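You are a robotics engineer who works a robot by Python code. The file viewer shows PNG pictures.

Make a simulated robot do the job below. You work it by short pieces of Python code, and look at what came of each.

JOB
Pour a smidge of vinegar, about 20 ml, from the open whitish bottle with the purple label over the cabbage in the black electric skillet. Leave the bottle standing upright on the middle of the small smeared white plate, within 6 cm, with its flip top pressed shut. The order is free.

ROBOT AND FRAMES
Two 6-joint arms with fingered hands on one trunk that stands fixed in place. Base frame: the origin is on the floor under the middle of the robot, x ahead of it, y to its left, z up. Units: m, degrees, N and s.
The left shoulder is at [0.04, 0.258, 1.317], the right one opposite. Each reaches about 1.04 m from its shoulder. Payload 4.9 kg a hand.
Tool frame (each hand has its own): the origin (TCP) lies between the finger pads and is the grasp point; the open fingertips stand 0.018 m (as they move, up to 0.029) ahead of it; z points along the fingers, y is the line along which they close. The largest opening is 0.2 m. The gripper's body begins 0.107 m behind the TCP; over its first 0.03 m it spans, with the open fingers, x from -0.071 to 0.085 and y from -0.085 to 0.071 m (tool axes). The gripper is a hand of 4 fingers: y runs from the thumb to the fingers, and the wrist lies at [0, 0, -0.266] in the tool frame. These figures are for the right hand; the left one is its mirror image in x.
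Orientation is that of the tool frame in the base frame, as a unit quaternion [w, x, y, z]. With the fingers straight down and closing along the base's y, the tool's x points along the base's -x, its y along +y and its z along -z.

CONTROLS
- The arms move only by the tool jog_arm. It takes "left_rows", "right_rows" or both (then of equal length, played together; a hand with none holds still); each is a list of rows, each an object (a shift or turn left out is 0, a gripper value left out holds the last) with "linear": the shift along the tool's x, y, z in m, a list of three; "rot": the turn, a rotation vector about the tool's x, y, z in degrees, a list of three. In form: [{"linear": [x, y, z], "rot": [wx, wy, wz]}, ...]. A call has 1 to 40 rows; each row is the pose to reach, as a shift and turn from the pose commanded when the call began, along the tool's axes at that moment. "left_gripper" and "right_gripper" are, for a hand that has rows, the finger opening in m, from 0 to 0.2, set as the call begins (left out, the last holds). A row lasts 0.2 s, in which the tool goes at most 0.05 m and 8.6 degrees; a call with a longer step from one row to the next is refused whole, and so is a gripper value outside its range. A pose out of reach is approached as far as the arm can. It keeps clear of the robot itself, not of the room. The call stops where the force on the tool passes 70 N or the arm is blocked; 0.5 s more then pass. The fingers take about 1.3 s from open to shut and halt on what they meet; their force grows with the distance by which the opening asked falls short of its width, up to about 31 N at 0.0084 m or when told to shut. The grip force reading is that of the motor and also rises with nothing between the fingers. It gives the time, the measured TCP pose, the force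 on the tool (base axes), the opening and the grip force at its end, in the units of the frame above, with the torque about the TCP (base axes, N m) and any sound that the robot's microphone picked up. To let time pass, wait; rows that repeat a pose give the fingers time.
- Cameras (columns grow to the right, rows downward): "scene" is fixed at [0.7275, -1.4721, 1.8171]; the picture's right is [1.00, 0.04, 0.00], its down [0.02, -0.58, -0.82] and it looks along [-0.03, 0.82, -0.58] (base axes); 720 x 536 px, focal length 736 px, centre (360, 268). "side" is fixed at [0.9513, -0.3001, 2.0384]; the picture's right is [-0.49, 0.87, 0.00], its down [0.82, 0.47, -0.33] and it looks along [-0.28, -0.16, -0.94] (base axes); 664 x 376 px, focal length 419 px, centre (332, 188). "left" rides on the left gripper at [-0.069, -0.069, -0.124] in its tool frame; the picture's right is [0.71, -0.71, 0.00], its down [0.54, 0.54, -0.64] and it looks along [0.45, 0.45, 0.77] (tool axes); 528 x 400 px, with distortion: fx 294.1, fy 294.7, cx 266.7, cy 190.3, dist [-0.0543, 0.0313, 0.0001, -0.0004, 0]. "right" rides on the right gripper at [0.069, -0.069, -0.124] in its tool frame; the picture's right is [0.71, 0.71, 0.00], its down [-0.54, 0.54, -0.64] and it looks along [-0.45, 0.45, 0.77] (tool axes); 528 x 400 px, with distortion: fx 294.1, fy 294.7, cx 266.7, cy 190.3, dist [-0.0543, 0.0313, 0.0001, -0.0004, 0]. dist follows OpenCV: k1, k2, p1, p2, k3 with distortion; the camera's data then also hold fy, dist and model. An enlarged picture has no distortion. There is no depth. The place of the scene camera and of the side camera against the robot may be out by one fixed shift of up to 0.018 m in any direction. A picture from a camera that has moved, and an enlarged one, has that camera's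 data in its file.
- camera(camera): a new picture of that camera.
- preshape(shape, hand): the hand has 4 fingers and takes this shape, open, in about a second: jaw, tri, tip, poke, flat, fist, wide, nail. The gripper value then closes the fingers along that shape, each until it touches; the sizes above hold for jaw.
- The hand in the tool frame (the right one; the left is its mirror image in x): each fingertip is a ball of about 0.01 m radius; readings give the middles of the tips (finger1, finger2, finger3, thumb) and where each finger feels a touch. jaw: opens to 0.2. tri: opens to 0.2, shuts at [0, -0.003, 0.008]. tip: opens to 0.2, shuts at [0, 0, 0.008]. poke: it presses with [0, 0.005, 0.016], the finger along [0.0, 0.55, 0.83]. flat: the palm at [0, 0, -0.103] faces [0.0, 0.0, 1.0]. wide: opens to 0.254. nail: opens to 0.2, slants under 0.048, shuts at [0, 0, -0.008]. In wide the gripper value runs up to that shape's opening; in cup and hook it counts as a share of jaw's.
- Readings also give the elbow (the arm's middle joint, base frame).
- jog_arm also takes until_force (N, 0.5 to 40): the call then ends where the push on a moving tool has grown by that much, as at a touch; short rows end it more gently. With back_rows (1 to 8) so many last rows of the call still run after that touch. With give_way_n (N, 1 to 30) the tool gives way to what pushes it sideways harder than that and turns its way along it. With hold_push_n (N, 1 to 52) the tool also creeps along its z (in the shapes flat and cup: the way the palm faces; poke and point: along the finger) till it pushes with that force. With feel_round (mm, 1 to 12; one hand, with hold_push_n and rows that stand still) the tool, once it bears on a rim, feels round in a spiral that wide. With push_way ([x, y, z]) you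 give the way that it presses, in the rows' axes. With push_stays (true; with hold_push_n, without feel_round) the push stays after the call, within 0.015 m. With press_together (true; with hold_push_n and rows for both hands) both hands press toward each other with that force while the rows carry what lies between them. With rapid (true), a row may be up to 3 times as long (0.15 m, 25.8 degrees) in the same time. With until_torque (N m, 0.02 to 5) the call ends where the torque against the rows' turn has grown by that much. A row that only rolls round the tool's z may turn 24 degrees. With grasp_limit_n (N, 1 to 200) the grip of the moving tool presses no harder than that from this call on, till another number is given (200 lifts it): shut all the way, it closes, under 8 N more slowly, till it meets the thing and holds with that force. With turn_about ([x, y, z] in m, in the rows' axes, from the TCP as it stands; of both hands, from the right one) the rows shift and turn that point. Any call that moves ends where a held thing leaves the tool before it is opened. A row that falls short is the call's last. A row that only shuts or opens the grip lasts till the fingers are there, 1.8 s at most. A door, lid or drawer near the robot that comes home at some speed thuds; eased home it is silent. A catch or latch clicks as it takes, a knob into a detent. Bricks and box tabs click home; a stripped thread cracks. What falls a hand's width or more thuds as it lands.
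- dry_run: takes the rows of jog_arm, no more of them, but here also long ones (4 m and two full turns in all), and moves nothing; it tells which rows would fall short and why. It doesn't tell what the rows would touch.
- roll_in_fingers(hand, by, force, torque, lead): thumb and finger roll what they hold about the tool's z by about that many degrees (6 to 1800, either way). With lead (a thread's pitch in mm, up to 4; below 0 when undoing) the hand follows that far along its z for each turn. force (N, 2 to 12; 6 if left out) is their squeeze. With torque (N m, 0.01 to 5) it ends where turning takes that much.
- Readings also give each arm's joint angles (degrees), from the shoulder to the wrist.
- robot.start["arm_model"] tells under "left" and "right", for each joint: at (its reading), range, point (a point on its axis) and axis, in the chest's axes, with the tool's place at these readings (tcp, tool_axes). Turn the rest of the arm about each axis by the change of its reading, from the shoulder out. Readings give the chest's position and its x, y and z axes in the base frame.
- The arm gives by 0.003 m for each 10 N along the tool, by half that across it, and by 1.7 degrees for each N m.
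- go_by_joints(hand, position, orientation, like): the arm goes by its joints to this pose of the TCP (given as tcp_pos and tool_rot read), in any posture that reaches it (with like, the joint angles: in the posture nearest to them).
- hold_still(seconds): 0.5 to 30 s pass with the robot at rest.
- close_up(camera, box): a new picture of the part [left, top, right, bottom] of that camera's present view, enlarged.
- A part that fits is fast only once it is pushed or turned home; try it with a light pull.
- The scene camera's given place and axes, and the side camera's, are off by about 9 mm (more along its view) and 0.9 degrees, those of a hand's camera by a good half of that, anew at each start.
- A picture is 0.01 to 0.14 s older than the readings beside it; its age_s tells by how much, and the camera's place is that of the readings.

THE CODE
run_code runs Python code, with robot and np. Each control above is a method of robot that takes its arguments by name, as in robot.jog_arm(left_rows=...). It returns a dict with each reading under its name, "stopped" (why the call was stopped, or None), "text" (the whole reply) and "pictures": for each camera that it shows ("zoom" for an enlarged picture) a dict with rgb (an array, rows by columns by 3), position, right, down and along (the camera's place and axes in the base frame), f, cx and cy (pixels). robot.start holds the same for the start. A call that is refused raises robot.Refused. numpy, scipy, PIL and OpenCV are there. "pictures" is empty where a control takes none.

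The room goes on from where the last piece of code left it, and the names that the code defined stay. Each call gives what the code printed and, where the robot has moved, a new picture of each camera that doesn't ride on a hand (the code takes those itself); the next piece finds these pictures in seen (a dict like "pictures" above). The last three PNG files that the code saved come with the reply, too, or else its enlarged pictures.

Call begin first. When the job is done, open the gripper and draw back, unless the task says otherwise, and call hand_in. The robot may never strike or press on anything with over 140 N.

Request:
begin()

```text
The code runs in /workdir/runs/start0.
t: 0.0
left_tcp_pos: [0.7381, 0.0187, 1.2611]
left_tool_rot: [-0.001, 0.189, 0.982, 0.0]
left_wrist_force: [0.1, -0.1, -0.1]
left_wrist_torque: [-0.01, -0.01, 0.0]
left_gripper_width: 0.1998
left_gripper_force: 0.0
left_shape: jaw
left_fingertips: [[-0.1099, 0.0001, 0.0075], [-0.0004, 0.1099, 0.0075], [0.1109, 0.0, 0.0082], [0.0, -0.109, 0.0079]]
left_joint angles: [93.1, -18.6, 0.0, 25.0, 106.9, 163.9, -166.8]
left_elbow: [0.3924, 0.1382, 1.3685]
right_tcp_pos: [0.3889, -0.4429, 1.347]
right_tool_rot: [0.001, 0.19, 0.982, 0.0]
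right_wrist_force: [-0.1, 0.5, -0.2]
right_wrist_torque: [-0.01, 0.02, -0.02]
right_gripper_width: 0.2
right_gripper_force: 0.1
right_shape: jaw
right_fingertips: [[0.1095, -0.0005, 0.0075], [-0.0004, 0.1094, 0.0075], [-0.1087, 0.0008, 0.0081], [0.0001, -0.1092, 0.0077]]
right_joint angles: [16.0, 135.4, 0.0, 110.7, -78.3, 110.8, 90.2]
right_elbow: [-0.001, -0.5196, 1.5791]
chest position: [0.0002, -0.0002, 1.3168]
chest axes: [[1.0, 0.0, 0.0], [0.0, 1.0, 0.0], [0.0, 0.0, 1.0]]
at 0 s; pictures: scene, side
```

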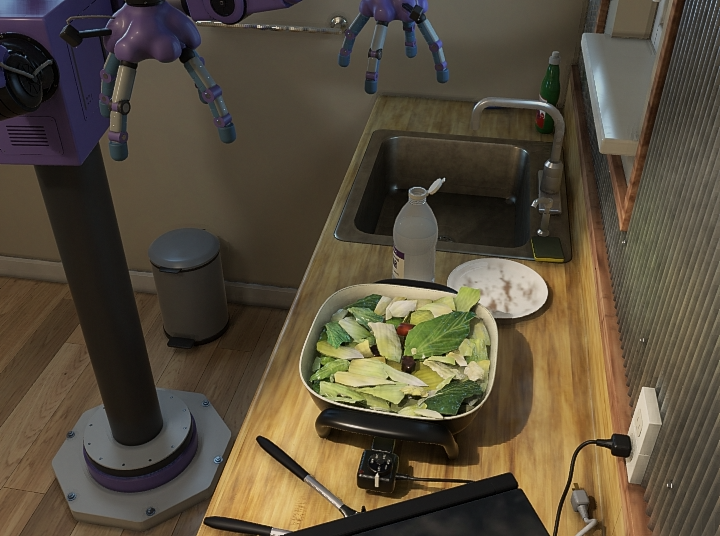

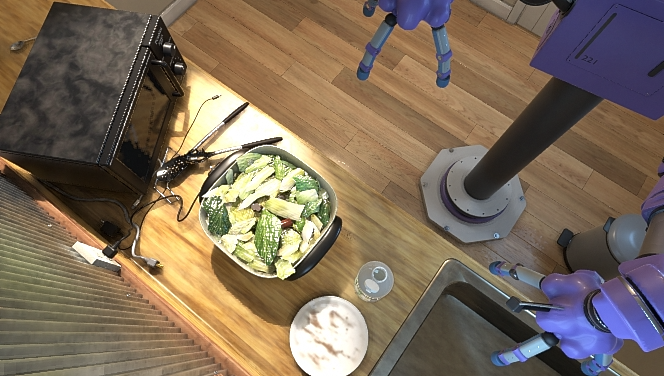

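```python
import numpy as np, cv2
from PIL import Image
print(robot.start.keys())
print(robot.start['arm_model'])
for k,p in robot.start['pictures'].items():
    print(k,{a:b for a,b in p.items() if a!='rgb'})
z1=robot.close_up(camera='scene',box=[360,160,560,330])
print(z1['text'])
z2=robot.close_up(camera='side',box=[280,240,420,376])
Image.fromarray(z1['pictures']['zoom']['rgb']).save('a.png')
Image.fromarray(z2['pictures']['zoom']['rgb']).save('b.png')
for z in (z1,z2): print({a:b for a,b in z['pictures']['zoom'].items() if a!='rgb'}, z['pictures']['zoom']['rgb'].shape)
```

```text
dict_keys(['stopped', 'text', 't', 'left_tcp_pos', 'left_tool_rot', 'left_wrist_force', 'left_wrist_torque', 'left_gripper_width', 'left_gripper_force', 'left_shape', 'left_fingertips', 'left_joint angles', 'left_elbow', 'right_tcp_pos', 'right_tool_rot', 'right_wrist_force', 'right_wrist_torque', 'right_gripper_width', 'right_gripper_force', 'right_shape', 'right_fingertips', 'right_joint angles', 'right_elbow', 'chest position', 'chest axes', 'pictures', 'arm_model'])
{'left': {'at': [93.1, -18.63, 0.0, 25.04, 106.94, 163.86, -166.85], 'range': [[-66.0, 170.0], [-23.0, 147.0], [0.0, 0.0], [2.0, 144.0], [-164.0, 164.0], [-164.0, 164.0], [-172.0, 172.0]], 'point': [[0.04, 0.1816, 0.0], [0.04, 0.2581, 0.0], [0.1459, 0.2223, 0.0057], [0.3913, 0.1389, 0.0518], [0.5123, 0.0976, 0.0826], [0.738, 0.0193, 0.2095], [0.7379, 0.0193, 0.1545]], 'axis': [[0.0, -1.0, 0.0], [-0.054, 0.0, 0.9985], [0.0, 0.0, 0.0], [-0.319, -0.9476, -0.0173], [-0.8344, 0.2894, -0.4691], [-0.7092, 0.4959, 0.5012], [0.0011, -0.0004, 1.0]], 'slides': [False, False, False, False, False, False, False], 'tcp': [0.7377, 0.0194, -0.0562], 'tool_axes': [[-0.9285, 0.3714, 0.0012], [0.3714, 0.9285, 0.0], [-0.0011, 0.0004, -1.0]]},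 'right': {'at': [16.01, 135.44, 0.0, 110.7, -78.35, 110.78, 90.24], 'range': [[-66.0, 170.0], [-23.0, 147.0], [0.0, 0.0], [2.0, 144.0], [-164.0, 164.0], [-164.0, 164.0], [-172.0, 172.0]], 'point': [[0.04, -0.1817, 0.0], [0.04, -0.2581, 0.0], [0.018, -0.3367, 0.0767], [-0.0018, -0.52, 0.2646], [0.1266, -0.5099, 0.2908], [0.3886, -0.4428, 0.2951], [0.3886, -0.4428, 0.2401]], 'axis': [[0.0, -1.0, 0.0], [-0.9612, 0.0, -0.2758], [0.0, 0.0, 0.0], [-0.1935, 0.7125, 0.6745], [0.9686, 0.2481, 0.0159], [0.3183, 0.8053, -0.5001], [0.0, 0.0001, -1.0]], 'slides': [False, False, False, False, False, False, False], 'tcp': [0.3886, -0.4428, 0.0294], 'tool_axes': [[-0.9284, 0.3715, 0.0001], [0.3715, 0.9284, 0.0001], [0.0, 0.0001, -1.0]]}}
scene {'position': array([ 0.7275, -1.4721,  1.8171]), 'right': array([0.9991, 0.0414, 0.    ]), 'down': array([ 0.0239, -0.5761, -0.817 ]), 'along': array([-0.0338,  0.8163, -0.5766]), 'f': 736.3, 'cx': 360.0, 'cy': 268.0, 'age_s': 0.096}
right {'position': array([ 0.2988, -0.4804,  1.47  ]), 'right': array([-3.928e-01,  9.196e-01, -2.000e-04]), 'down': array([0.7043, 0.301 , 0.643 ]), 'along': array([ 0.5913,  0.2525, -0.7659]), 'f': 294.1, 'cx': 266.7, 'cy': 190.3, 'fy': 294.7, 'dist': array([-0.0543,  0.0313,  0.0001, -0.0004,  0.    ]), 'model': 'radial', 'age_s': 0.046}
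left {'position': array([ 0.7758, -0.0715,  1.3843]), 'right': array([-9.195e-01, -3.931e-01,  2.000e-04]), 'down': array([-0.3009,  0.704 ,  0.6432]), 'along': array([-0.2531,  0.5914, -0.7657]), 'f': 294.1, 'cx': 266.7, 'cy': 190.3, 'fy': 294.7, 'dist': array([-0.0543,  0.0313,  0.0001, -0.0004,  0.    ]), 'model': 'radial', 'age_s': 0.022}
side {'position': array([ 0.9513, -0.3001,  2.0384]), 'right': array([-0.4941,  0.8694,  0.    ]), 'down': array([ 0.8214,  0.4669, -0.3276]), 'along': array([-0.2848, -0.1619, -0.9448]), 'f': 419.1, 'cx': 332.0, 'cy': 188.0, 'age_s': 0.059}
3.15 times; it has an f, cx and cy of its own
{'position': array([ 0.7275, -1.4721,  1.8171]), 'right': array([0.9991, 0.0414, 0.    ]), 'down': array([ 0.0239, -0.5761, -0.817 ]), 'along': array([-0.0338,  0.8163, -0.5766]), 'f': 2321.6, 'cx': 44.7, 'cy': 340.5, 'age_s': 0.096} (536, 720, 3)
{'position': array([ 0.9513, -0.3001,  2.0384]), 'right': array([-0.4941,  0.8694,  0.    ]), 'down': array([ 0.8214,  0.4669, -0.3276]), 'along': array([-0.2848, -0.1619, -0.9448]), 'f': 1158.7, 'cx': 282.2, 'cy': -143.8, 'age_s': 0.059} (376, 664, 3)
at 0 s; pictures: a.png, b.png
```

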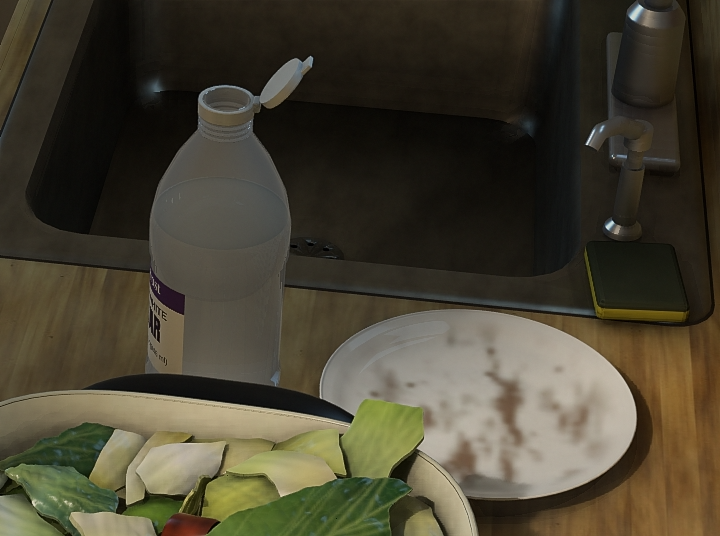

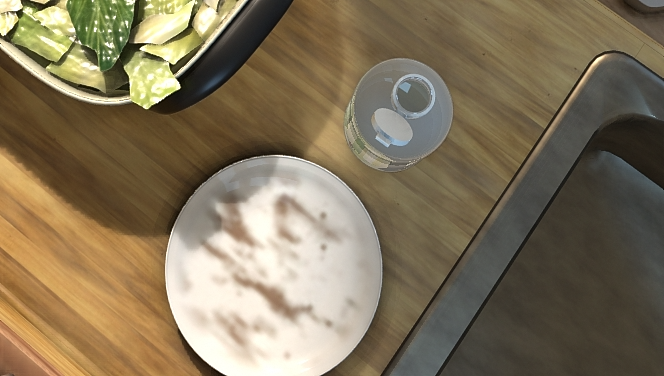

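```python
from scipy.spatial.transform import Rotation as Rot
np.set_printoptions(precision=4,suppress=True)
def ray(p,u,v):
    if 'dist' in p and p.get('dist') is not None:
        K=np.array([[p['f'],0,p['cx']],[0,p.get('fy',p['f']),p['cy']],[0,0,1]])
        x,y=cv2.undistortPoints(np.array([[[u,v]]],float),K,np.array(p['dist'],float))[0,0]
    else:
        x=(u-p['cx'])/p['f']; y=(v-p['cy'])/p['f']
    d=np.array(p['along'])+x*np.array(p['right'])+y*np.array(p['down'])
    return np.array(p['position'],float),d/np.linalg.norm(d)
def tri(*obs):
    A=np.zeros((3,3));b=np.zeros(3);rs=[]
    for p,u,v in obs:
        o,d=ray(p,u,v);M=np.eye(3)-np.outer(d,d);A+=M;b+=M@o;rs.append((o,M))
    X=np.linalg.solve(A,b)
    return X,[round(float(np.linalg.norm(M@(X-o))),4) for o,M in rs]
def onz(p,u,v,z):
    o,d=ray(p,u,v);return o+d*(z-o[2])/d[2]
def proj(p,X):
    q=np.array(X)-p['position'];x=q@p['right']/(q@p['along']);y=q@p['down']/(q@p['along'])
    if 'dist' in p and p.get('dist') is not None:
        k=p['dist'];r2=x*x+y*y;s=1+k[0]*r2+k[1]*r2*r2;x*=s;y*=s
    return np.array([p['cx']+p['f']*x,p['cy']+p.get('fy',p['f'])*y])
def save(p,n): Image.fromarray(p['rgb']).save(n)
Z1=z1['pictures']['zoom'];Z2=z2['pictures']['zoom']
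print('mouth',tri((Z1,226,98),(Z2,413,94)))
print('lid',tri((Z1,282,83),(Z2,392,126)))
print('tab',tri((Z1,309,61),(Z2,383,143)))
print('plate',tri((Z1,478,403),(Z2,274,270)))
S=robot.start['pictures']['scene'];D=robot.start['pictures']['side']
print('tomato',tri((S,404,329),(D,286,223)))
print('leaf',tri((S,468,297),(D,285,269)))
print('sink corner',tri((S,335,237),(D,448,260)))
l=robot.camera(camera='left')['pictures']['left'];r=robot.camera(camera='right')['pictures']['right']
save(l,'l.png');save(r,'r.png')
z=robot.close_up(camera='scene',box=[390,165,470,225])['pictures']['zoom'];save(z,'z.png');Z3=z
```

```text
mouth (array([ 0.7918, -0.2707,  1.1443]), [0.0075, 0.0075])
lid (array([ 0.8233, -0.2738,  1.1572]), [0.0069, 0.0069])
tab (array([ 0.8387, -0.2742,  1.1721]), [0.0075, 0.0075])
plate (array([ 0.9568, -0.3002,  0.9486]), [0.007, 0.007])
tomato (array([ 0.7719, -0.5266,  1.0244]), [0.0104, 0.0104])
leaf (array([ 0.8764, -0.4651,  1.0495]), [0.0057, 0.0057])
sink corner (array([ 0.6299, -0.1238,  0.9412]), [0.0136, 0.0136])
at 0 s; pictures: l.png, r.png, z.png
```

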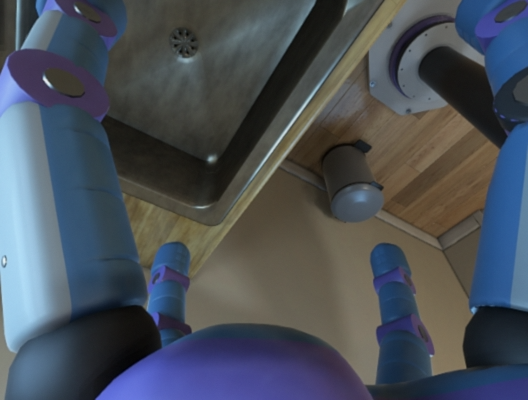

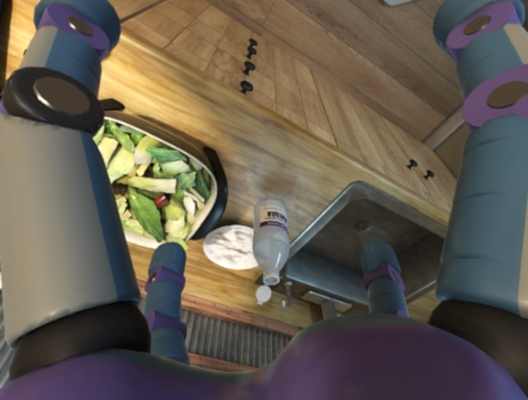

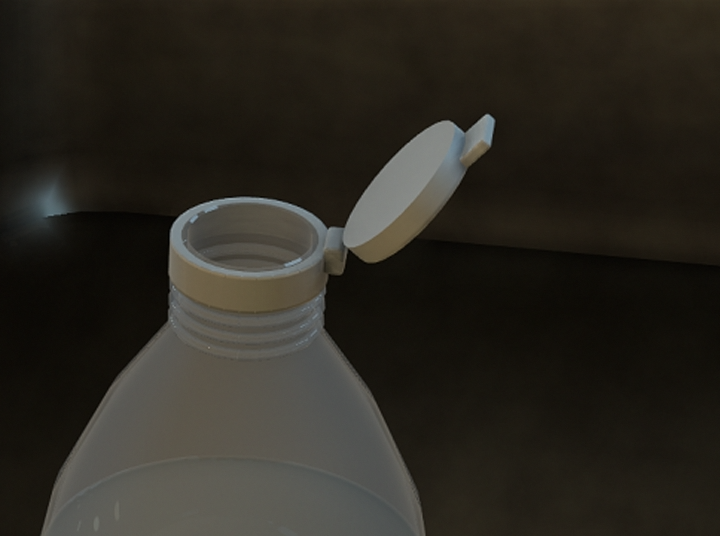

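```python
z=robot.close_up(camera='right',box=[190,180,350,320])['pictures']['zoom'];save(z,'a.png');Z4=z
z=robot.close_up(camera='scene',box=[80,0,470,200])['pictures']['zoom'];save(z,'b.png');Z5=z
z=robot.close_up(camera='side',box=[340,0,664,376])['pictures']['zoom'];save(z,'c.png');Z6=z
def Rq(q): return Rot.from_quat([q[1],q[2],q[3],q[0]])
def qR(R):
    q=R.as_quat();return [float(q[3]),float(q[0]),float(q[1]),float(q[2])]
s=robot.start
for h in ('left','right'):
    for t in s[h+'_fingertips']:
        X=np.array(s[h+'_tcp_pos'])+Rq(s[h+'_tool_rot']).apply(t)
        print(h,X,proj(Z5,X),proj(Z6,X))
```

```text
left [ 0.8402 -0.022   1.2534] [672.8107 158.6369] [502.7293 358.1795]
left [0.7792 0.1206 1.2536] [615.415  113.0142] [593.5112 369.1314]
left [0.6351 0.0599 1.2531] [492.0285 129.7347] [586.1476 277.7049]
left [ 0.6976 -0.0825  1.2532] [542.6665 177.7819] [501.2426 268.9549]
right [ 0.2871 -0.4025  1.3393] [ 54.5799 218.6724] [447.6866  11.7314]
right [ 0.4301 -0.3415  1.3395] [235.2558 192.995 ] [445.8396  75.686 ]
right [ 0.4901 -0.4827  1.3391] [272.4238 264.1592] [367.2663  68.1131]
right [ 0.3481 -0.5442  1.3393] [ 74.0997 295.6052] [373.2622   5.1429]
at 0 s; pictures: a.png, b.png, c.png
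```

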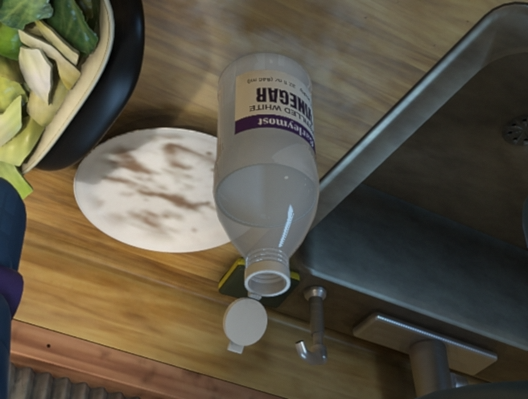

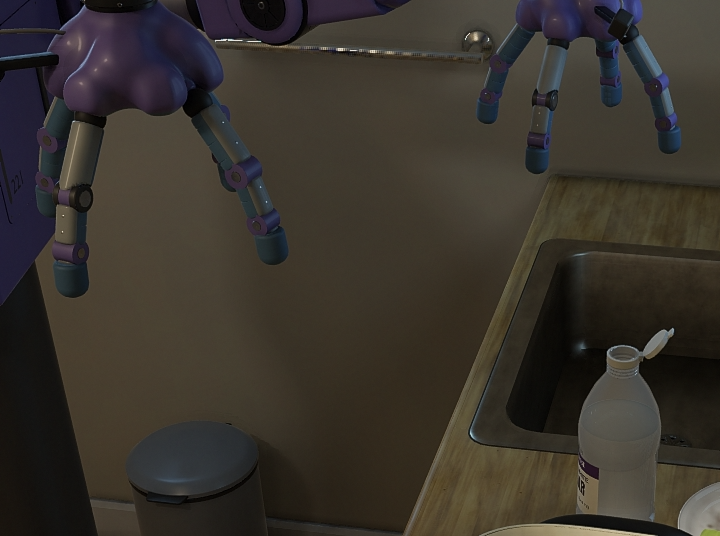

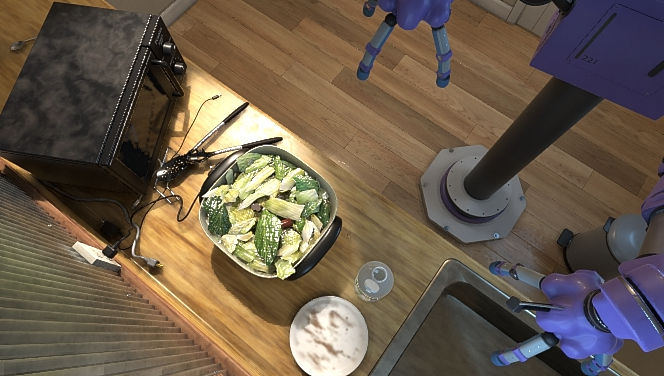

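```python
from scipy.optimize import least_squares
AM=robot.start['arm_model'];CH=np.array([0.0002,-0.0002,1.3168])
def fk(h,q,pts=False):
    m=AM[h];R=np.eye(3);t=np.zeros(3);P=[]
    for i in range(7):
        p=np.array(m['point'][i]);P.append(R@p+t+CH)
        a=np.array(m['axis'][i])
        if np.linalg.norm(a)<.5: continue
        Ri=Rot.from_rotvec(a/np.linalg.norm(a)*np.radians(q[i]-m['at'][i])).as_matrix()
        t=R@(p-Ri@p)+t;R=R@Ri
    X=R@np.array(m['tcp'])+t+CH;Rt=R@np.array(m['tool_axes']).T
    return (X,Rt,P) if pts else (X,Rt)
IDX=[0,1,3,4,5,6]
def ik(h,X,Rm,q0):
    rg=np.array(AM[h]['range'])[IDX]
    def f(x):
        q=np.zeros(7);q[IDX]=x;a,b=fk(h,q)
        return np.r_[a-X,0.3*Rot.from_matrix(b@Rm.T).as_rotvec()]
    x0=np.clip(np.array(q0,float)[IDX],rg[:,0]+.01,rg[:,1]-.01)
    r=least_squares(f,x0,bounds=(rg[:,0],rg[:,1]),x_scale=50,max_nfev=80)
    q=np.zeros(7);q[IDX]=r.x;return q,np.linalg.norm(r.fun)
def allik(h,X,Rm,n=30):
    rg=np.array(AM[h]['range']);rs=np.random.RandomState(0);out=[]
    for i in range(n):
        q,e=ik(h,X,Rm,rs.uniform(rg[:,0],rg[:,1]))
        if e<1e-3 and not any(np.abs(q-o).max()<3 for o in out): out.append(q)
    return out
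# side grasp: tool z = +x, camera (x-y) up
def side(yaw=0,pitch=0,roll=0):
    z=np.array([1,0,0.]);up=np.array([0,0,1.]);rt=np.array([0,-1.,0])
    x=(rt+up)/2**.5;y=(rt-up)/2**.5
    M=np.c_[x,y,z]
    return Rot.from_euler('ZYX',[yaw,pitch,roll],degrees=True).as_matrix()@M
print(np.linalg.det(side()))
print(fk('right',s['right_joint angles']), Rq(s['right_tool_rot']).as_matrix())
for nm,X,Rm in [('pre',[0.6,-0.27,1.03],side()),('grasp',[0.79,-0.27,1.02],side()),('pour',[0.78,-0.42,1.14],side(0,0,70)),('plate',[0.955,-0.30,1.03],side(-15))]:
    print(nm)
    for q in allik('right',np.array(X),Rm): print('  ',q.round(0),fk('right',q,True)[2][3])
```

```text
0.9999999999999999
(array([ 0.3887, -0.4427,  1.346 ]), array([[-0.9287,  0.3708, -0.0007],
       [ 0.3708,  0.9287,  0.0017],
       [ 0.0013,  0.0014, -1.    ]])) [[-0.9278  0.373   0.002 ]
 [ 0.373   0.9278 -0.0004]
 [-0.002   0.0004 -1.    ]]
pre
   [-20.   4.   0. 126.  -1. -18. 148.] [-0.0577 -0.2844  0.9561]
grasp
   [  9.   2.   0.  95.   5. -17. 140.] [ 0.1308 -0.2701  0.9535]
pour
   [  12.   31.    0.  103.   22.  -28. -131.] [ 0.1381 -0.4498  1.0101]
plate
   [  39.   -2.    0.   53.  -79.  -19. -138.] [ 0.2997 -0.2424  1.0471]
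   [39. -2.  0. 53. 91. 19. 32.] [ 0.2997 -0.2424  1.0471]
at 0 s; pictures: none, as the robot has not moved
```

```python
from scipy.spatial.transform import Slerp
def path(h,way,q,n=6,show=True):
    for (n0,X0,R0),(n1,X1,R1) in zip(way[:-1],way[1:]):
        sl=Slerp([0,1],Rot.from_matrix([R0,R1]))
        for t in np.linspace(0,1,n+1)[1:]:
            q,e=ik(h,np.array(X0)*(1-t)+np.array(X1)*t,sl(t).as_matrix(),q)
            if show: print(n1,round(t,2),q.round(0),round(e,4),fk(h,q,True)[2][3].round(2))
    return q
for r0 in (-90,):
  for yw,pt in ((0,0),(0,10)):
    way=[('pre',[0.6,-0.27,1.03],side(yw,pt,r0)),('grasp',[0.79,-0.27,1.02],side(yw,pt,r0)),('lift',[0.79,-0.27,1.15],side(yw,pt,r0)),('pour',[0.78,-0.42,1.14],side(yw,pt,r0+75)),('lift',[0.79,-0.27,1.15],side(yw,pt,r0)),('above',[0.955,-0.30,1.10],side(-12,pt,r0)),('plate',[0.955,-0.30,1.03],side(-12,pt,r0))]
    qs=allik('right',np.array(way[0][1]),way[0][2],15);print(qs)
    path('right',way,qs[0],4)
```

```text
[array([-20.2143,   4.0084,   0.    , 125.6568,  -0.6275, -17.9832,
        58.2471])]
grasp 0.25 [-13.   3.   0. 119.   2. -19.  55.] 0.0 [-0.01 -0.28  0.95]
grasp 0.5 [ -5.   3.   0. 112.   4. -19.  53.] 0.0 [ 0.04 -0.28  0.94]
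grasp 0.75 [  2.   2.   0. 104.   5. -18.  52.] 0.0 [ 0.09 -0.27  0.95]
grasp 1.0 [  9.   2.   0.  95.   5. -17.  50.] 0.0 [ 0.13 -0.27  0.95]
lift 0.25 [ 10.   2.   0.  99.   7. -22.  51.] 0.0 [ 0.14 -0.27  0.96]
lift 0.5 [ 11.   2.   0. 102.   8. -27.  53.] 0.0 [ 0.15 -0.27  0.96]
lift 0.75 [ 13.   2.   0. 105.   9. -32.  54.] 0.0 [ 0.16 -0.27  0.96]
lift 1.0 [ 15.   2.   0. 107.  11. -37.  56.] 0.0 [ 0.17 -0.27  0.97]
pour 0.25 [ 15.  10.   0. 107.  14. -36.  78.] 0.0 [ 0.16 -0.32  0.97]
pour 0.5 [ 14.  17.   0. 106.  17. -34. 101.] 0.0 [ 0.16 -0.37  0.98]
pour 0.75 [ 13.  24.   0. 105.  20. -31. 123.] 0.0 [ 0.15 -0.41  0.99]
pour 1.0 [ 12.  31.   0. 103.  22. -28. 144.] 0.0 [ 0.14 -0.45  1.01]
lift 0.25 [ 13.  24.   0. 105.  20. -31. 123.] 0.0 [ 0.15 -0.41  0.99]
lift 0.5 [ 14.  17.   0. 106.  17. -34. 101.] 0.0 [ 0.16 -0.37  0.98]
lift 0.75 [ 15.  10.   0. 107.  14. -36.  78.] 0.0 [ 0.16 -0.32  0.97]
lift 1.0 [ 15.   2.   0. 107.  11. -37.  56.] 0.0 [ 0.17 -0.27  0.97]
above 0.25 [ 20.   1.   0.  98.   3. -33.  59.] 0.0 [ 0.2  -0.26  0.98]
above 0.5 [ 26.  -0.   0.  88.  -8. -28.  66.] 0.0 [ 0.23 -0.26  0.99]
above 0.75 [ 32.  -1.   0.  77. -22. -24.  76.] 0.0 [ 0.26 -0.25  1.02]
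above 1.0 [ 39.  -1.   0.  64. -42. -20.  95.] 0.0 [ 0.3  -0.25  1.05]
plate 0.25 [ 38.  -1.   0.  62. -48. -19. 100.] 0.0 [ 0.3  -0.25  1.04]
plate 0.5 [ 38.  -1.   0.  60. -56. -17. 107.] 0.0 [ 0.3  -0.25  1.04]
plate 0.75 [ 38.  -1.   0.  57. -65. -16. 116.] 0.0 [ 0.3  -0.25  1.04]
plate 1.0 [ 38.  -1.   0.  55. -75. -15. 126.] 0.0 [ 0.3  -0.25  1.04]
[array([-17.5361,   4.8038,   0.    , 130.433 ,   8.6797, -38.2195,
        60.5542])]
grasp 0.25 [-10.   4.   0. 124.  10. -39.  59.] 0.0 [ 0.01 -0.28  0.94]
grasp 0.5 [ -3.   3.   0. 116.  11. -39.  57.] 0.0 [ 0.06 -0.28  0.94]
grasp 0.75 [  4.   2.   0. 108.  11. -38.  56.] 0.0 [ 0.1  -0.27  0.95]
grasp 1.0 [ 11.   2.   0.  99.  10. -35.  55.] 0.0 [ 0.14 -0.27  0.96]
lift 0.25 [ 13.   2.   0. 102.  12. -41.  56.] 0.0 [ 0.15 -0.27  0.96]
lift 0.5 [ 15.   2.   0. 105.  13. -46.  58.] 0.0 [ 0.17 -0.27  0.96]
lift 0.75 [ 17.   2.   0. 107.  15. -51.  59.] 0.0 [ 0.18 -0.27  0.97]
lift 1.0 [ 19.   2.   0. 109.  17. -56.  61.] 0.0 [ 0.2  -0.27  0.98]
pour 0.25 [ 19.  10.   0. 109.  21. -55.  83.] 0.0 [ 0.19 -0.32  0.98]
pour 0.5 [ 18.  18.   0. 108.  26. -53. 104.] 0.0 [ 0.18 -0.37  0.99]
pour 0.75 [ 17.  25.   0. 107.  30. -50. 125.] 0.0 [ 0.17 -0.42  1.  ]
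pour 1.0 [ 16.  32.   0. 105.  33. -45. 145.] 0.0 [ 0.16 -0.46  1.02]
lift 0.25 [ 17.  25.   0. 107.  30. -50. 125.] 0.0 [ 0.17 -0.42  1.  ]
lift 0.5 [ 18.  18.   0. 108.  26. -53. 104.] 0.0 [ 0.18 -0.37  0.99]
lift 0.75 [ 19.  10.   0. 109.  21. -55.  83.] 0.0 [ 0.19 -0.32  0.98]
lift 1.0 [ 19.   2.   0. 109.  17. -56.  61.] 0.0 [ 0.2  -0.27  0.98]
above 0.25 [ 24.   1.   0. 100.  10. -51.  62.] 0.0 [ 0.22 -0.26  0.99]
above 0.5 [ 29.  -0.   0.  90.   3. -46.  65.] 0.0 [ 0.25 -0.26  1.01]
above 0.75 [ 34.  -1.   0.  79.  -6. -41.  70.] 0.0 [ 0.28 -0.25  1.03]
above 1.0 [ 41.  -1.   0.  67. -17. -35.  78.] 0.0 [ 0.31 -0.25  1.06]
plate 0.25 [ 40.  -1.   0.  65. -19. -33.  80.] 0.0 [ 0.31 -0.25  1.05]
plate 0.5 [ 40.  -1.   0.  63. -22. -31.  81.] 0.0 [ 0.3  -0.25  1.05]
plate 0.75 [ 39.  -1.   0.  62. -25. -28.  83.] 0.0 [ 0.3  -0.25  1.05]
plate 1.0 [ 39.  -1.   0.  60. -28. -26.  86.] 0.0 [ 0.3  -0.25  1.05]
at 0 s; pictures: none, as the robot has not moved
```

```python
CMD={h:(np.array(s[h+'_tcp_pos']),Rq(s[h+'_tool_rot']).as_matrix()) for h in ('left','right')}
LAST=dict(s)
def meas(h,r=None):
    r=r or LAST
    return np.array(r[h+'_tcp_pos']),Rq(r[h+'_tool_rot']).as_matrix()
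def upd(r):
    LAST.update({k:v for k,v in r.items() if k!='pictures'});return r
def rep(h,r=None):
    r=r or LAST
    print('t',r['t'],'stop',r['stopped'],'pos',r[h+'_tcp_pos'],'F',r[h+'_wrist_force'],'T',r[h+'_wrist_torque'],'w',r[h+'_gripper_width'],'gf',r[h+'_gripper_force'],'q',r[h+'_joint angles'])
def rows_for(h,poses):
    X0,R0=CMD[h]
    return [{'linear':[float(a) for a in R0.T@(np.array(X)-X0)],'rot':[float(a) for a in Rot.from_matrix(R0.T@R).as_rotvec(degrees=True)]} for X,R in poses]
def interp(A,B,v=0.02,w=4,ease=True):
    (X0,R0),(X1,R1)=A,B
    d=np.linalg.norm(np.array(X1)-X0);a=np.degrees(Rot.from_matrix(R0.T@R1).magnitude())
    n=max(1,int(np.ceil(max(d/v,a/w)*(1.5 if ease else 1))))
    sl=Slerp([0,1],Rot.from_matrix([R0,R1]));ts=np.arange(1,n+1)/n
    if ease: ts=3*ts**2-2*ts**3
    return [(np.array(X0)*(1-t)+np.array(X1)*t,sl(min(1,t)).as_matrix()) for t in ts]
def play(h,poses,grip=None,**kw):
    for i in range(0,len(poses),40):
        ch=poses[i:i+40];a={h+'_rows':rows_for(h,ch)}
        if grip is not None: a[h+'_gripper']=grip
        r=upd(robot.jog_arm(**a,**kw))
        if r['stopped']:
            CMD[h]=meas(h,r);print('STOPPED',r['stopped']);return r
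        CMD[h]=(np.array(ch[-1][0]),ch[-1][1])
    return r
def move(h,X=None,R=None,v=0.02,w=4,ease=True,**kw):
    X=CMD[h][0] if X is None else np.array(X,float);R=CMD[h][1] if R is None else R
    return play(h,interp(CMD[h],(X,R),v,w,ease),**kw)
def gbj(h,X,R,like=None):
    a={} if like is None else {'like':[float(x) for x in like]}
    r=upd(robot.go_by_joints(hand=h,position=[float(x) for x in X],orientation=qR(Rot.from_matrix(R)),**a))
    CMD[h]=(np.array(X,float),R) if not r['stopped'] else meas(h,r)
    return r
def cam(c): return robot.camera(camera=c)['pictures'][c]
def zoom(c,box): return robot.close_up(camera=c,box=[int(b) for b in box])['pictures']['zoom']
X=np.array([0.50,-0.36,1.25]);R=side(0,20,-90)
qs=allik('right',X,R,15);print(qs)
r=gbj('right',X,R,qs[0]);print(r['text'])
V1=cam('right');save(V1,'a.png')
```

```text
[]
Traceback (most recent call last):
  File "code6", line 43, in <module>
    r=gbj('right',X,R,qs[0]);print(r['text'])
                      ~~^^^
IndexError: list index out of range
at 0 s; pictures: none, as the robot has not moved
```

```python
for X,R in [([0.56,-0.40,1.25],side(10,15,-90)),([0.58,-0.36,1.2],side(0,15,-90)),([0.55,-0.36,1.12],side(0,10,-90)),([0.58,-0.40,1.28],side(10,25,-90))]:
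    print(X,ik('right',np.array(X),R,[-15,10,0,125,10,-40,60]))
```

```text
[0.56, -0.4, 1.25] (array([  3.9083,  90.0119,   0.    , 138.3638,  45.6269, -59.4997,
       128.8039]), np.float64(0.08676995518936859))
[0.58, -0.36, 1.2] (array([ -9.4317,  90.0165,   0.    , 142.6811,  24.6577, -64.8416,
       148.3758]), np.float64(0.022513657512308452))
[0.55, -0.36, 1.12] (array([-31.869 ,  90.0201,   0.    , 142.086 ,  -8.6062, -67.4938,
       169.7321]), np.float64(0.020484044303555216))
[0.58, -0.4, 1.28] (array([ 16.8649,  90.0064,   0.    , 130.1102,  80.027 , -63.5452,
       104.3173]), np.float64(0.05148560553357259))
at 0 s; pictures: none, as the robot has not moved
```

```python
q0=np.array(s['right_joint angles'])
for X,R in [([0.52,-0.50,1.15],side(10,10,-90)),([0.64,-0.40,1.28],side(10,25,-90)),([0.55,-0.55,1.25],side(20,20,-90))]:
    for q in allik('right',np.array(X),R,12):
        print(X,q.round(0))
        for t in np.linspace(0,1,7):
            a,b,P=fk('right',q0*(1-t)+q*t,True);print('    ',a.round(2),b[:,2].round(2),P[3].round(2))
```

```text
at 0 s; pictures: none, as the robot has not moved
```

```python
for X,R in [([0.6,-0.27,1.03],side(0,0,-90)),([0.6,-0.27,1.10],side(0,0,-90)),([0.62,-0.3,1.15],side(0,10,-90)),([0.52,-0.50,1.15],side(10,10,-90)),([0.64,-0.40,1.28],side(10,25,-90)),([0.7,-0.40,1.28],side(0,25,-90)),([0.52,-0.35,1.0],side(0,0,-90))]:
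    qs=allik('right',np.array(X),R,12)
    print(X,[q.round(0) for q in qs])
    print(robot.dry_run(right_rows=rows_for('right',[(X,R)]))['text'])
```

```text
[0.6, -0.27, 1.03] [array([-20.,   4.,   0., 126.,  -1., -18.,  58.])]
right hand would fall short: row 1 (row 1: the arm can't take that pose from this posture; short by 0.343 m and 110.0 degrees; another posture of the arm reaches the last pose)
right fingertips at the last pose, as now bent (base frame): [[0.607, -0.192, 1.106], [0.607, -0.347, 1.106], [0.607, -0.346, 0.952], [0.607, -0.192, 0.951]]
[0.6, -0.27, 1.1] [array([-17.,   5.,   0., 133.,   4., -31.,  61.])]
right hand would fall short: row 1 (row 1: the arm can't take that pose from this posture; short by 0.294 m and 108.0 degrees; another posture of the arm reaches the last pose)
right fingertips at the last pose, as now bent (base frame): [[0.607, -0.192, 1.176], [0.607, -0.346, 1.176], [0.607, -0.346, 1.022], [0.607, -0.192, 1.021]]
[0.62, -0.3, 1.15] [array([ -5.,  24.,   0., 137.,  19., -61.,  83.])]
right hand would fall short: row 1 (row 1: the arm can't take that pose from this posture; short by 0.251 m and 97.0 degrees; another posture of the arm reaches the last pose)
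right fingertips at the last pose, as now bent (base frame): [[0.64, -0.222, 1.223], [0.641, -0.376, 1.223], [0.614, -0.376, 1.072], [0.613, -0.222, 1.071]]
[0.52, -0.5, 1.15] []
right hand would fall short: row 1 (row 1: the arm can't take that pose from this posture; short by 0.2 m and 101.0 degrees; no clear posture reaches the last pose from here)
right fingertips at the last pose, as now bent (base frame): [[0.527, -0.42, 1.223], [0.554, -0.572, 1.223], [0.527, -0.576, 1.072], [0.5, -0.424, 1.071]]
[0.64, -0.4, 1.28] []
right hand would fall short: row 1 (row 1: the arm can't take that pose from this posture; short by 0.138 m and 61.0 degrees; no clear posture reaches the last pose from here; it does with the tool turned by [3.0, 11.0, 10.0] degrees about the base axes)
right fingertips at the last pose, as now bent (base frame): [[0.665, -0.317, 1.345], [0.692, -0.468, 1.345], [0.628, -0.48, 1.205], [0.6, -0.327, 1.205]]
[0.7, -0.4, 1.28] [array([ -11.,  137.,    0.,  119., -159.,   24.,  -29.]), array([-11., 137.,   0., 119.,  34., -24., 163.]), array([ 31.,  43.,   0., 119.,  64., -95.,  93.])]
right hand would fall short: row 1 (row 1: joint 6 at its end (1 is at the shoulder); short by 0.138 m and 54.0 degrees; another posture of the arm reaches the last pose)
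right fingertips at the last pose, as now bent (base frame): [[0.739, -0.322, 1.345], [0.74, -0.476, 1.345], [0.674, -0.476, 1.205], [0.674, -0.322, 1.205]]
[0.52, -0.35, 1.0] [array([-38.,  38.,   0., 129., 100.,  27., -39.]), array([-38.,  38.,   0., 129., -66., -27., 155.])]
right hand would fall short: row 1 (row 1: the arm can't take that pose from this posture; short by 0.329 m and 115.0 degrees; another posture of the arm reaches the last pose)
right fingertips at the last pose, as now bent (base frame): [[0.527, -0.272, 1.076], [0.527, -0.427, 1.076], [0.527, -0.426, 0.922], [0.527, -0.272, 0.921]]
at 0 s; pictures: scene, side
```

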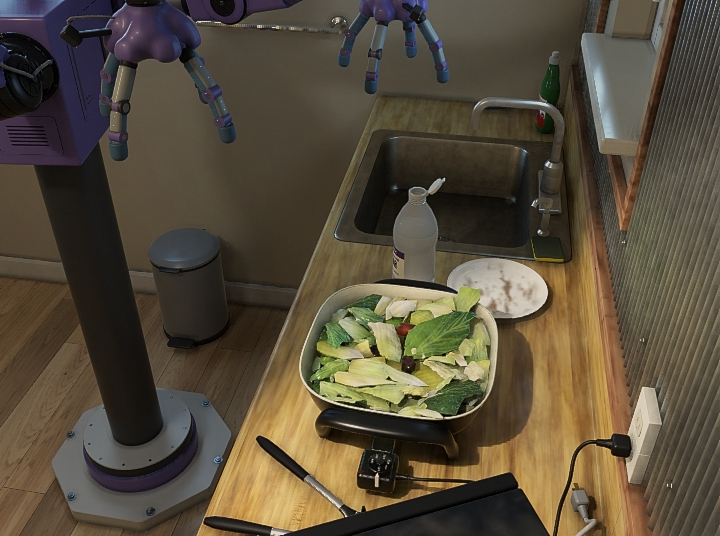

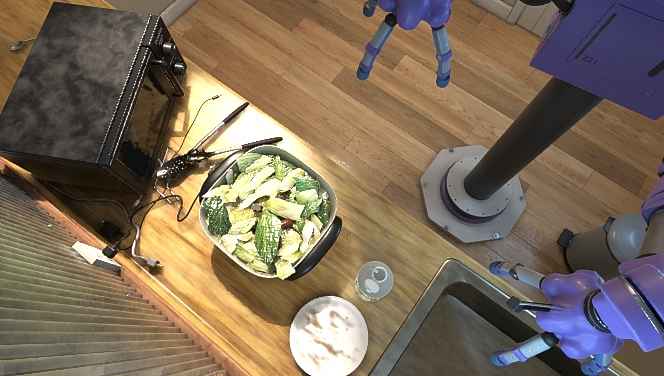

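```python
for q in ([-5,24,0,137,19,-61,83],[31,43,0,119,64,-95,93],[-17,5,0,133,4,-31,61]):
    q=np.array(q)
    print(q)
    for t in np.linspace(0,1,9):
        a,b,P=fk('right',q0*(1-t)+q*t,True);print('    ',a.round(2),b[:,2].round(2),P[3].round(2))
R0r=CMD['right'][1]
Xa=[0.60,-0.45,1.28]
print(robot.dry_run(right_rows=rows_for('right',[(Xa,R0r)]))['text'])
```

```text
[ -5  24   0 137  19 -61  83]
     [ 0.39 -0.44  1.35] [-0.  0. -1.] [-0.   -0.52  1.58]
     [ 0.45 -0.37  1.29] [ 0.15  0.34 -0.93] [ 0.03 -0.58  1.51]
     [ 0.5  -0.29  1.28] [ 0.29  0.67 -0.68] [ 0.05 -0.61  1.43]
     [ 0.54 -0.23  1.3 ] [ 0.43  0.85 -0.31] [ 0.07 -0.63  1.34]
     [ 0.58 -0.22  1.34] [0.58 0.81 0.06] [ 0.08 -0.63  1.25]
     [ 0.61 -0.25  1.35] [0.75 0.59 0.29] [ 0.08 -0.6   1.17]
     [ 0.64 -0.29  1.31] [0.9 0.3 0.3] [ 0.07 -0.55  1.09]
     [ 0.64 -0.31  1.24] [0.99 0.08 0.11] [ 0.06 -0.49  1.02]
     [ 0.62 -0.3   1.14] [ 0.98 -0.   -0.18] [ 0.04 -0.41  0.97]
[ 31  43   0 119  64 -95  93]
     [ 0.39 -0.44  1.35] [-0.  0. -1.] [-0.   -0.52  1.58]
     [ 0.47 -0.37  1.35] [ 0.29  0.38 -0.88] [ 0.01 -0.57  1.52]
     [ 0.53 -0.31  1.41] [ 0.52  0.68 -0.51] [ 0.02 -0.6   1.46]
     [ 0.58 -0.3   1.5 ] [ 0.67  0.74 -0.03] [ 0.05 -0.62  1.39]
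     [ 0.62 -0.35  1.57] [0.78 0.53 0.34] [ 0.07 -0.63  1.33]
     [ 0.66 -0.43  1.56] [0.88 0.19 0.43] [ 0.1  -0.62  1.26]
     [ 0.7  -0.48  1.49] [ 0.97 -0.07  0.24] [ 0.14 -0.6   1.2 ]
     [ 0.71 -0.47  1.38] [ 0.99 -0.12 -0.1 ] [ 0.17 -0.56  1.14]
     [ 0.7  -0.4   1.28] [ 0.9  -0.   -0.43] [ 0.21 -0.51  1.1 ]
[-17   5   0 133   4 -31  61]
     [ 0.39 -0.44  1.35] [-0.  0. -1.] [-0.   -0.52  1.58]
     [ 0.44 -0.38  1.27] [ 0.09  0.36 -0.93] [ 0.03 -0.58  1.5 ]
     [ 0.48 -0.29  1.24] [ 0.17  0.7  -0.69] [ 0.06 -0.62  1.4 ]
     [ 0.51 -0.23  1.24] [ 0.28  0.9  -0.33] [ 0.07 -0.63  1.3 ]
     [ 0.54 -0.2   1.26] [0.44 0.9  0.05] [ 0.07 -0.61  1.19]
     [ 0.58 -0.21  1.27] [0.63 0.71 0.32] [ 0.06 -0.56  1.09]
     [ 0.6  -0.24  1.24] [0.82 0.42 0.39] [ 0.03 -0.49  1.02]
     [ 0.61 -0.27  1.18] [0.96 0.14 0.26] [-0.01 -0.39  0.97]
     [ 0.6  -0.27  1.09] [ 1.   -0.01 -0.01] [-0.04 -0.29  0.95]
right hand would fall short: row 1 (row 1: joint 2 at its end (1 is at the shoulder); short by 0.118 m and 0.0 degrees; no clear posture reaches the last pose from here; it does with the tool turned by [6.0, -14.0, 0.0] degrees about the base axes)
right fingertips at the last pose, as now bent (base frame): [[0.498, -0.409, 1.271], [0.64, -0.348, 1.271], [0.701, -0.49, 1.271], [0.559, -0.552, 1.271]]
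at 0 s; pictures: scene, side
```

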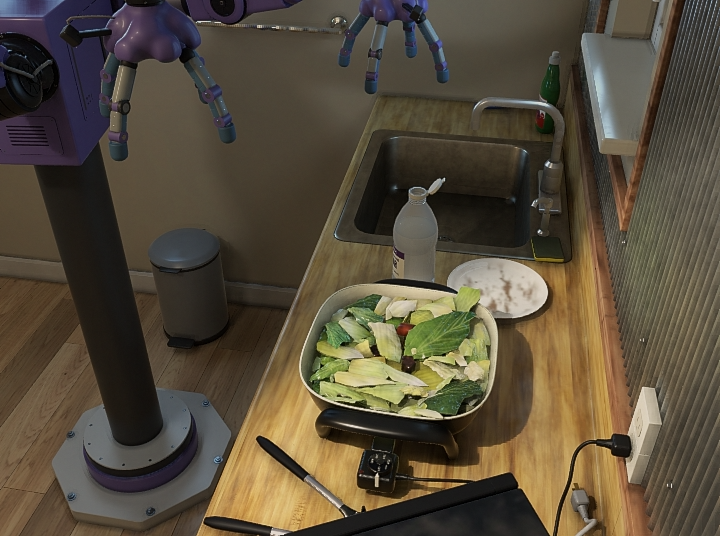

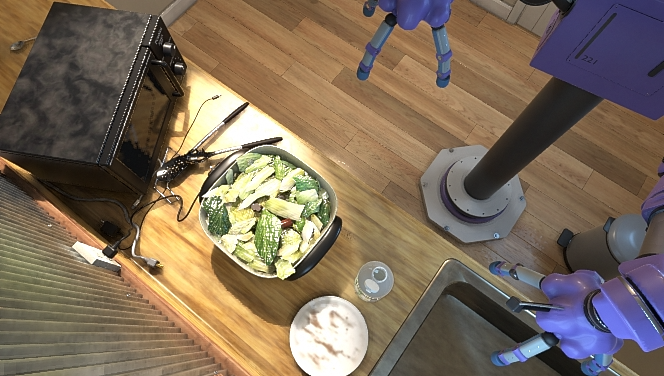

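```python
r=gbj('right',[0.62,-0.30,1.15],side(0,10,-90),[-5,24,0,137,19,-61,83]);print(r['text'])
V1=cam('right');save(V1,'a.png')
```

```text
Traceback (most recent call last):
  File "code11", line 2, in <module>
    r=gbj('right',[0.62,-0.30,1.15],side(0,10,-90),[-5,24,0,137,19,-61,83]);print(r['text'])
  File "code6", line 36, in gbj
    r=upd(robot.go_by_joints(hand=h,position=[float(x) for x in X],orientation=qR(Rot.from_matrix(R)),**a))
          ~~~~~~~~~~~~~~~~~~^^^^^^^^^^^^^^^^^^^^^^^^^^^^^^^^^^^^^^^^^^^^^^^^^^^^^^^^^^^^^^^^^^^^^^^^^^^^^^
Refused: it found no way there; nothing moved
at 0 s; pictures: scene, side
```

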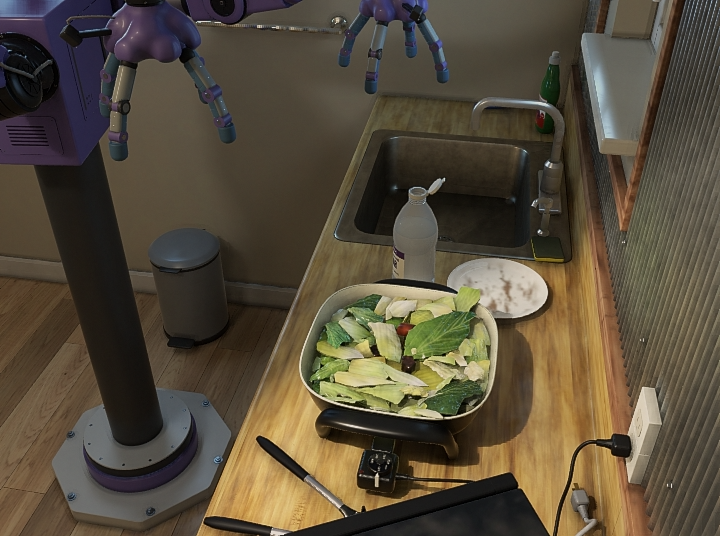

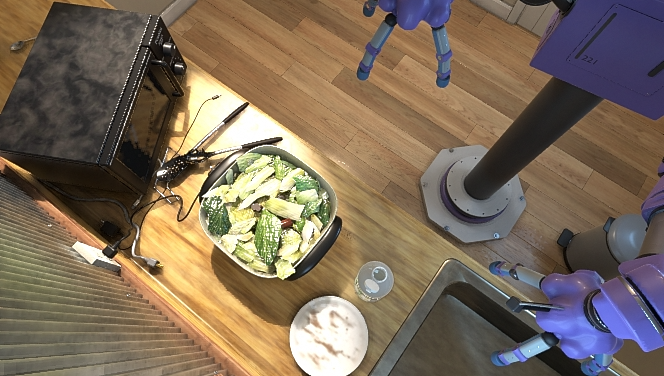

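```python
qe=np.array([-5,24,0,137,19,-61,83]);qm=q0*.22+qe*.78
a,b=fk('right',qm);print(a,qm)
r=gbj('right',a,b,qm);rep('right')
```

```text
[ 0.6408 -0.2963  1.2967] [ -0.38   48.508   0.    131.214  -2.406 -23.204  84.584]
Traceback (most recent call last):
  File "code12", line 4, in <module>
    r=gbj('right',a,b,qm);rep('right')
  File "code6", line 36, in gbj
    r=upd(robot.go_by_joints(hand=h,position=[float(x) for x in X],orientation=qR(Rot.from_matrix(R)),**a))
          ~~~~~~~~~~~~~~~~~~^^^^^^^^^^^^^^^^^^^^^^^^^^^^^^^^^^^^^^^^^^^^^^^^^^^^^^^^^^^^^^^^^^^^^^^^^^^^^^
Refused: it found no way there; nothing moved
at 0 s; pictures: scene, side
```

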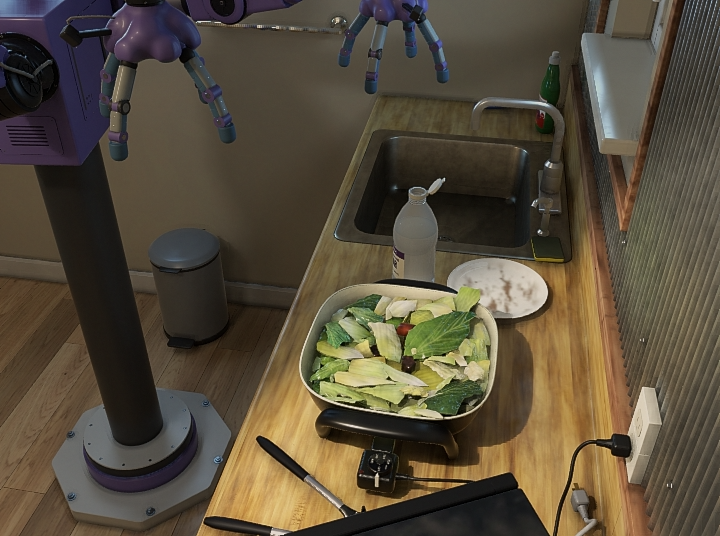

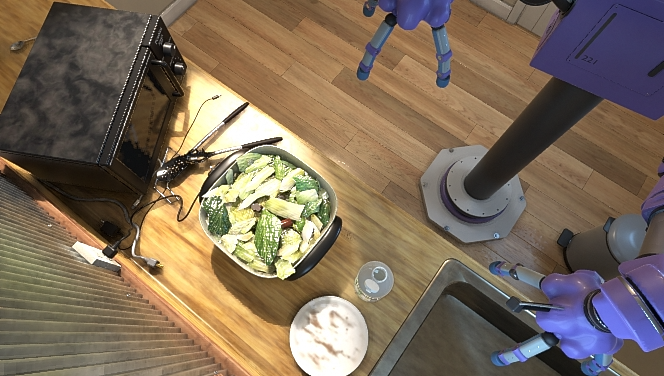

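```python
R0l=CMD['left'][1]
for X in ([0.70,0.2,1.28],[0.65,0.25,1.26],[0.72,0.15,1.26],[0.6,0.2,1.22]):
    print(X,robot.dry_run(left_rows=rows_for('left',[(X,R0l)]))['text'].split('\n')[0], ik('left',np.array(X),R0l,s['left_joint angles']))
```

```text
[0.7, 0.2, 1.28] left hand would fall short: row 1 (row 1: joint 5 at its end (1 is at the shoulder); short by 0.184 m and 0.0 degrees; no clear posture reaches the last pose from here) (array([ 107.1012,   -4.8311,    0.    ,    2.    ,  115.8284,  154.5189,
       -172.    ]), np.float64(0.05484591587321653))
[0.65, 0.25, 1.26] left hand would fall short: row 1 (row 1: joint 5 at its end (1 is at the shoulder); short by 0.246 m and 0.0 degrees; no clear posture reaches the last pose from here) (array([ 105.3143,   -1.3839,    0.    ,    2.    ,  115.3289,  153.8661,
       -172.    ]), np.float64(0.1057220126090745))
[0.72, 0.15, 1.26] left hand would fall short: row 1 (row 1: joint 5 at its end (1 is at the shoulder); short by 0.129 m and 0.0 degrees; no clear posture reaches the last pose from here) (array([ 100.6424,   -8.7088,    0.    ,   11.1218,  112.2592,  158.7926,
       -172.    ]), np.float64(0.04136745750844413))
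[0.6, 0.2, 1.22] left hand would fall short: row 1 (row 1: joint 5 at its end (1 is at the shoulder); short by 0.231 m and 0.0 degrees; no clear posture reaches the last pose from here) (array([ 102.1446,   -6.3858,    0.    ,    2.    ,  111.7476,  158.9864,
       -172.    ]), np.float64(0.14794685020854034))
at 0 s; pictures: scene, side
```

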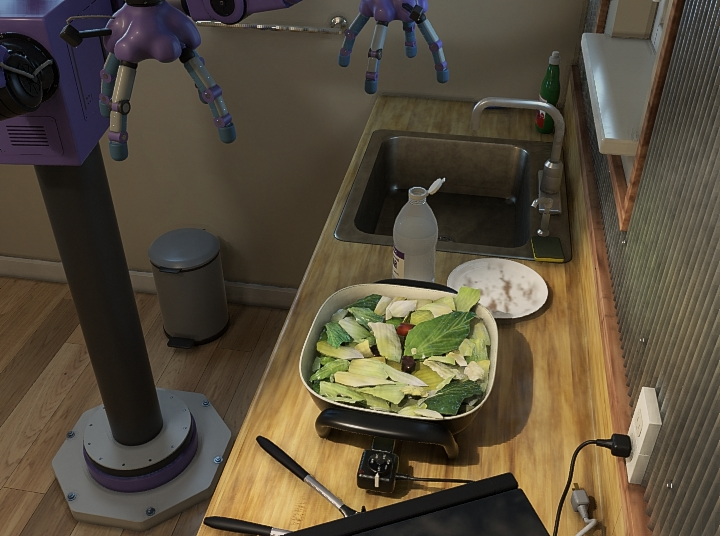

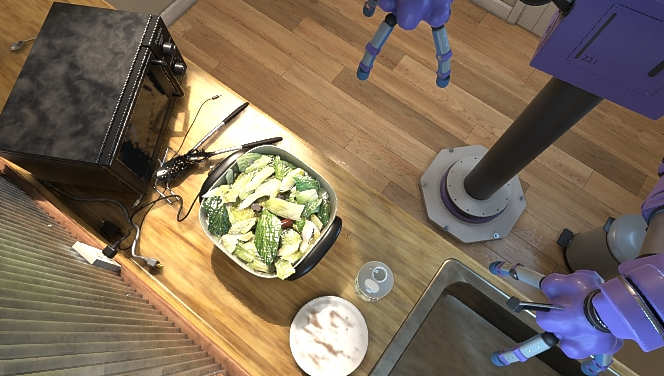

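```python
ql=np.array(s['left_joint angles'])
for X,R in [([0.74,0.10,1.28],side(-45,10,90)),([0.74,0.10,1.28],side(-45,20,0)),([0.80,0.12,1.30],side(-30,20,90))]:
    for q in allik('left',np.array(X),R,15):
        print(X,q.round(0))
        for t in np.linspace(0,1,6):
            a,b,P=fk('left',ql*(1-t)+q*t,True);print('    ',a.round(2),b[:,2].round(2),P[3].round(2))
```

```text
[0.74, 0.1, 1.28] [  36.    5.    0.  106. -153.   85.  -96.]
     [0.74 0.02 1.26] [-0.  0. -1.] [0.39 0.14 1.37]
     [0.77 0.31 1.33] [ 0.09  0.82 -0.57] [0.4  0.17 1.3 ]
     [0.61 0.39 1.51] [-0.45  0.85  0.28] [0.4  0.2  1.22]
     [0.5  0.19 1.57] [-0.73 -0.1   0.67] [0.37 0.23 1.15]
     [0.59 0.01 1.44] [-0.17 -0.94  0.31] [0.34 0.26 1.09]
     [0.74 0.1  1.28] [ 0.7  -0.7  -0.17] [0.28 0.29 1.03]
[0.74, 0.1, 1.28] [ 36.   5.   0. 106.  76. -85. 134.]
     [0.74 0.02 1.26] [-0.  0. -1.] [0.39 0.14 1.37]
     [0.88 0.23 1.31] [ 0.5   0.54 -0.68] [0.4  0.17 1.3 ]
     [0.93 0.34 1.46] [0.75 0.66 0.07] [0.4  0.2  1.22]
     [0.89 0.27 1.57] [0.74 0.19 0.64] [0.37 0.23 1.15]
     [0.82 0.13 1.5 ] [ 0.7  -0.49  0.53] [0.34 0.26 1.09]
     [0.74 0.1  1.28] [ 0.7  -0.7  -0.17] [0.28 0.29 1.03]
[0.74, 0.1, 1.28] [  42.    3.    0.  104.   77. -101. -126.]
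     [0.74 0.02 1.26] [-0.  0. -1.] [0.39 0.14 1.37]
     [0.89 0.23 1.33] [ 0.54  0.55 -0.64] [0.4  0.17 1.3 ]
     [0.93 0.31 1.51] [0.78 0.6  0.17] [0.4  0.19 1.24]
     [0.88 0.22 1.62] [0.71 0.04 0.7 ] [0.38 0.22 1.17]
     [0.81 0.08 1.51] [ 0.64 -0.63  0.44] [0.35 0.25 1.11]
     [0.74 0.1  1.28] [ 0.66 -0.66 -0.34] [0.31 0.28 1.06]
[0.8, 0.12, 1.3] [ 46.  -2.   0.  99.  55. -96. 147.]
     [0.74 0.02 1.26] [-0.  0. -1.] [0.39 0.14 1.37]
     [0.88 0.23 1.34] [ 0.53  0.59 -0.61] [0.4  0.16 1.31]
     [0.92 0.3  1.54] [0.73 0.64 0.22] [0.4  0.18 1.25]
     [0.88 0.19 1.63] [0.7  0.07 0.71] [0.39 0.2  1.19]
     [0.84 0.07 1.52] [ 0.74 -0.53  0.41] [0.36 0.22 1.13]
     [0.8  0.12 1.3 ] [ 0.81 -0.47 -0.34] [0.33 0.24 1.08]
at 0 s; pictures: none, as the robot has not moved
```

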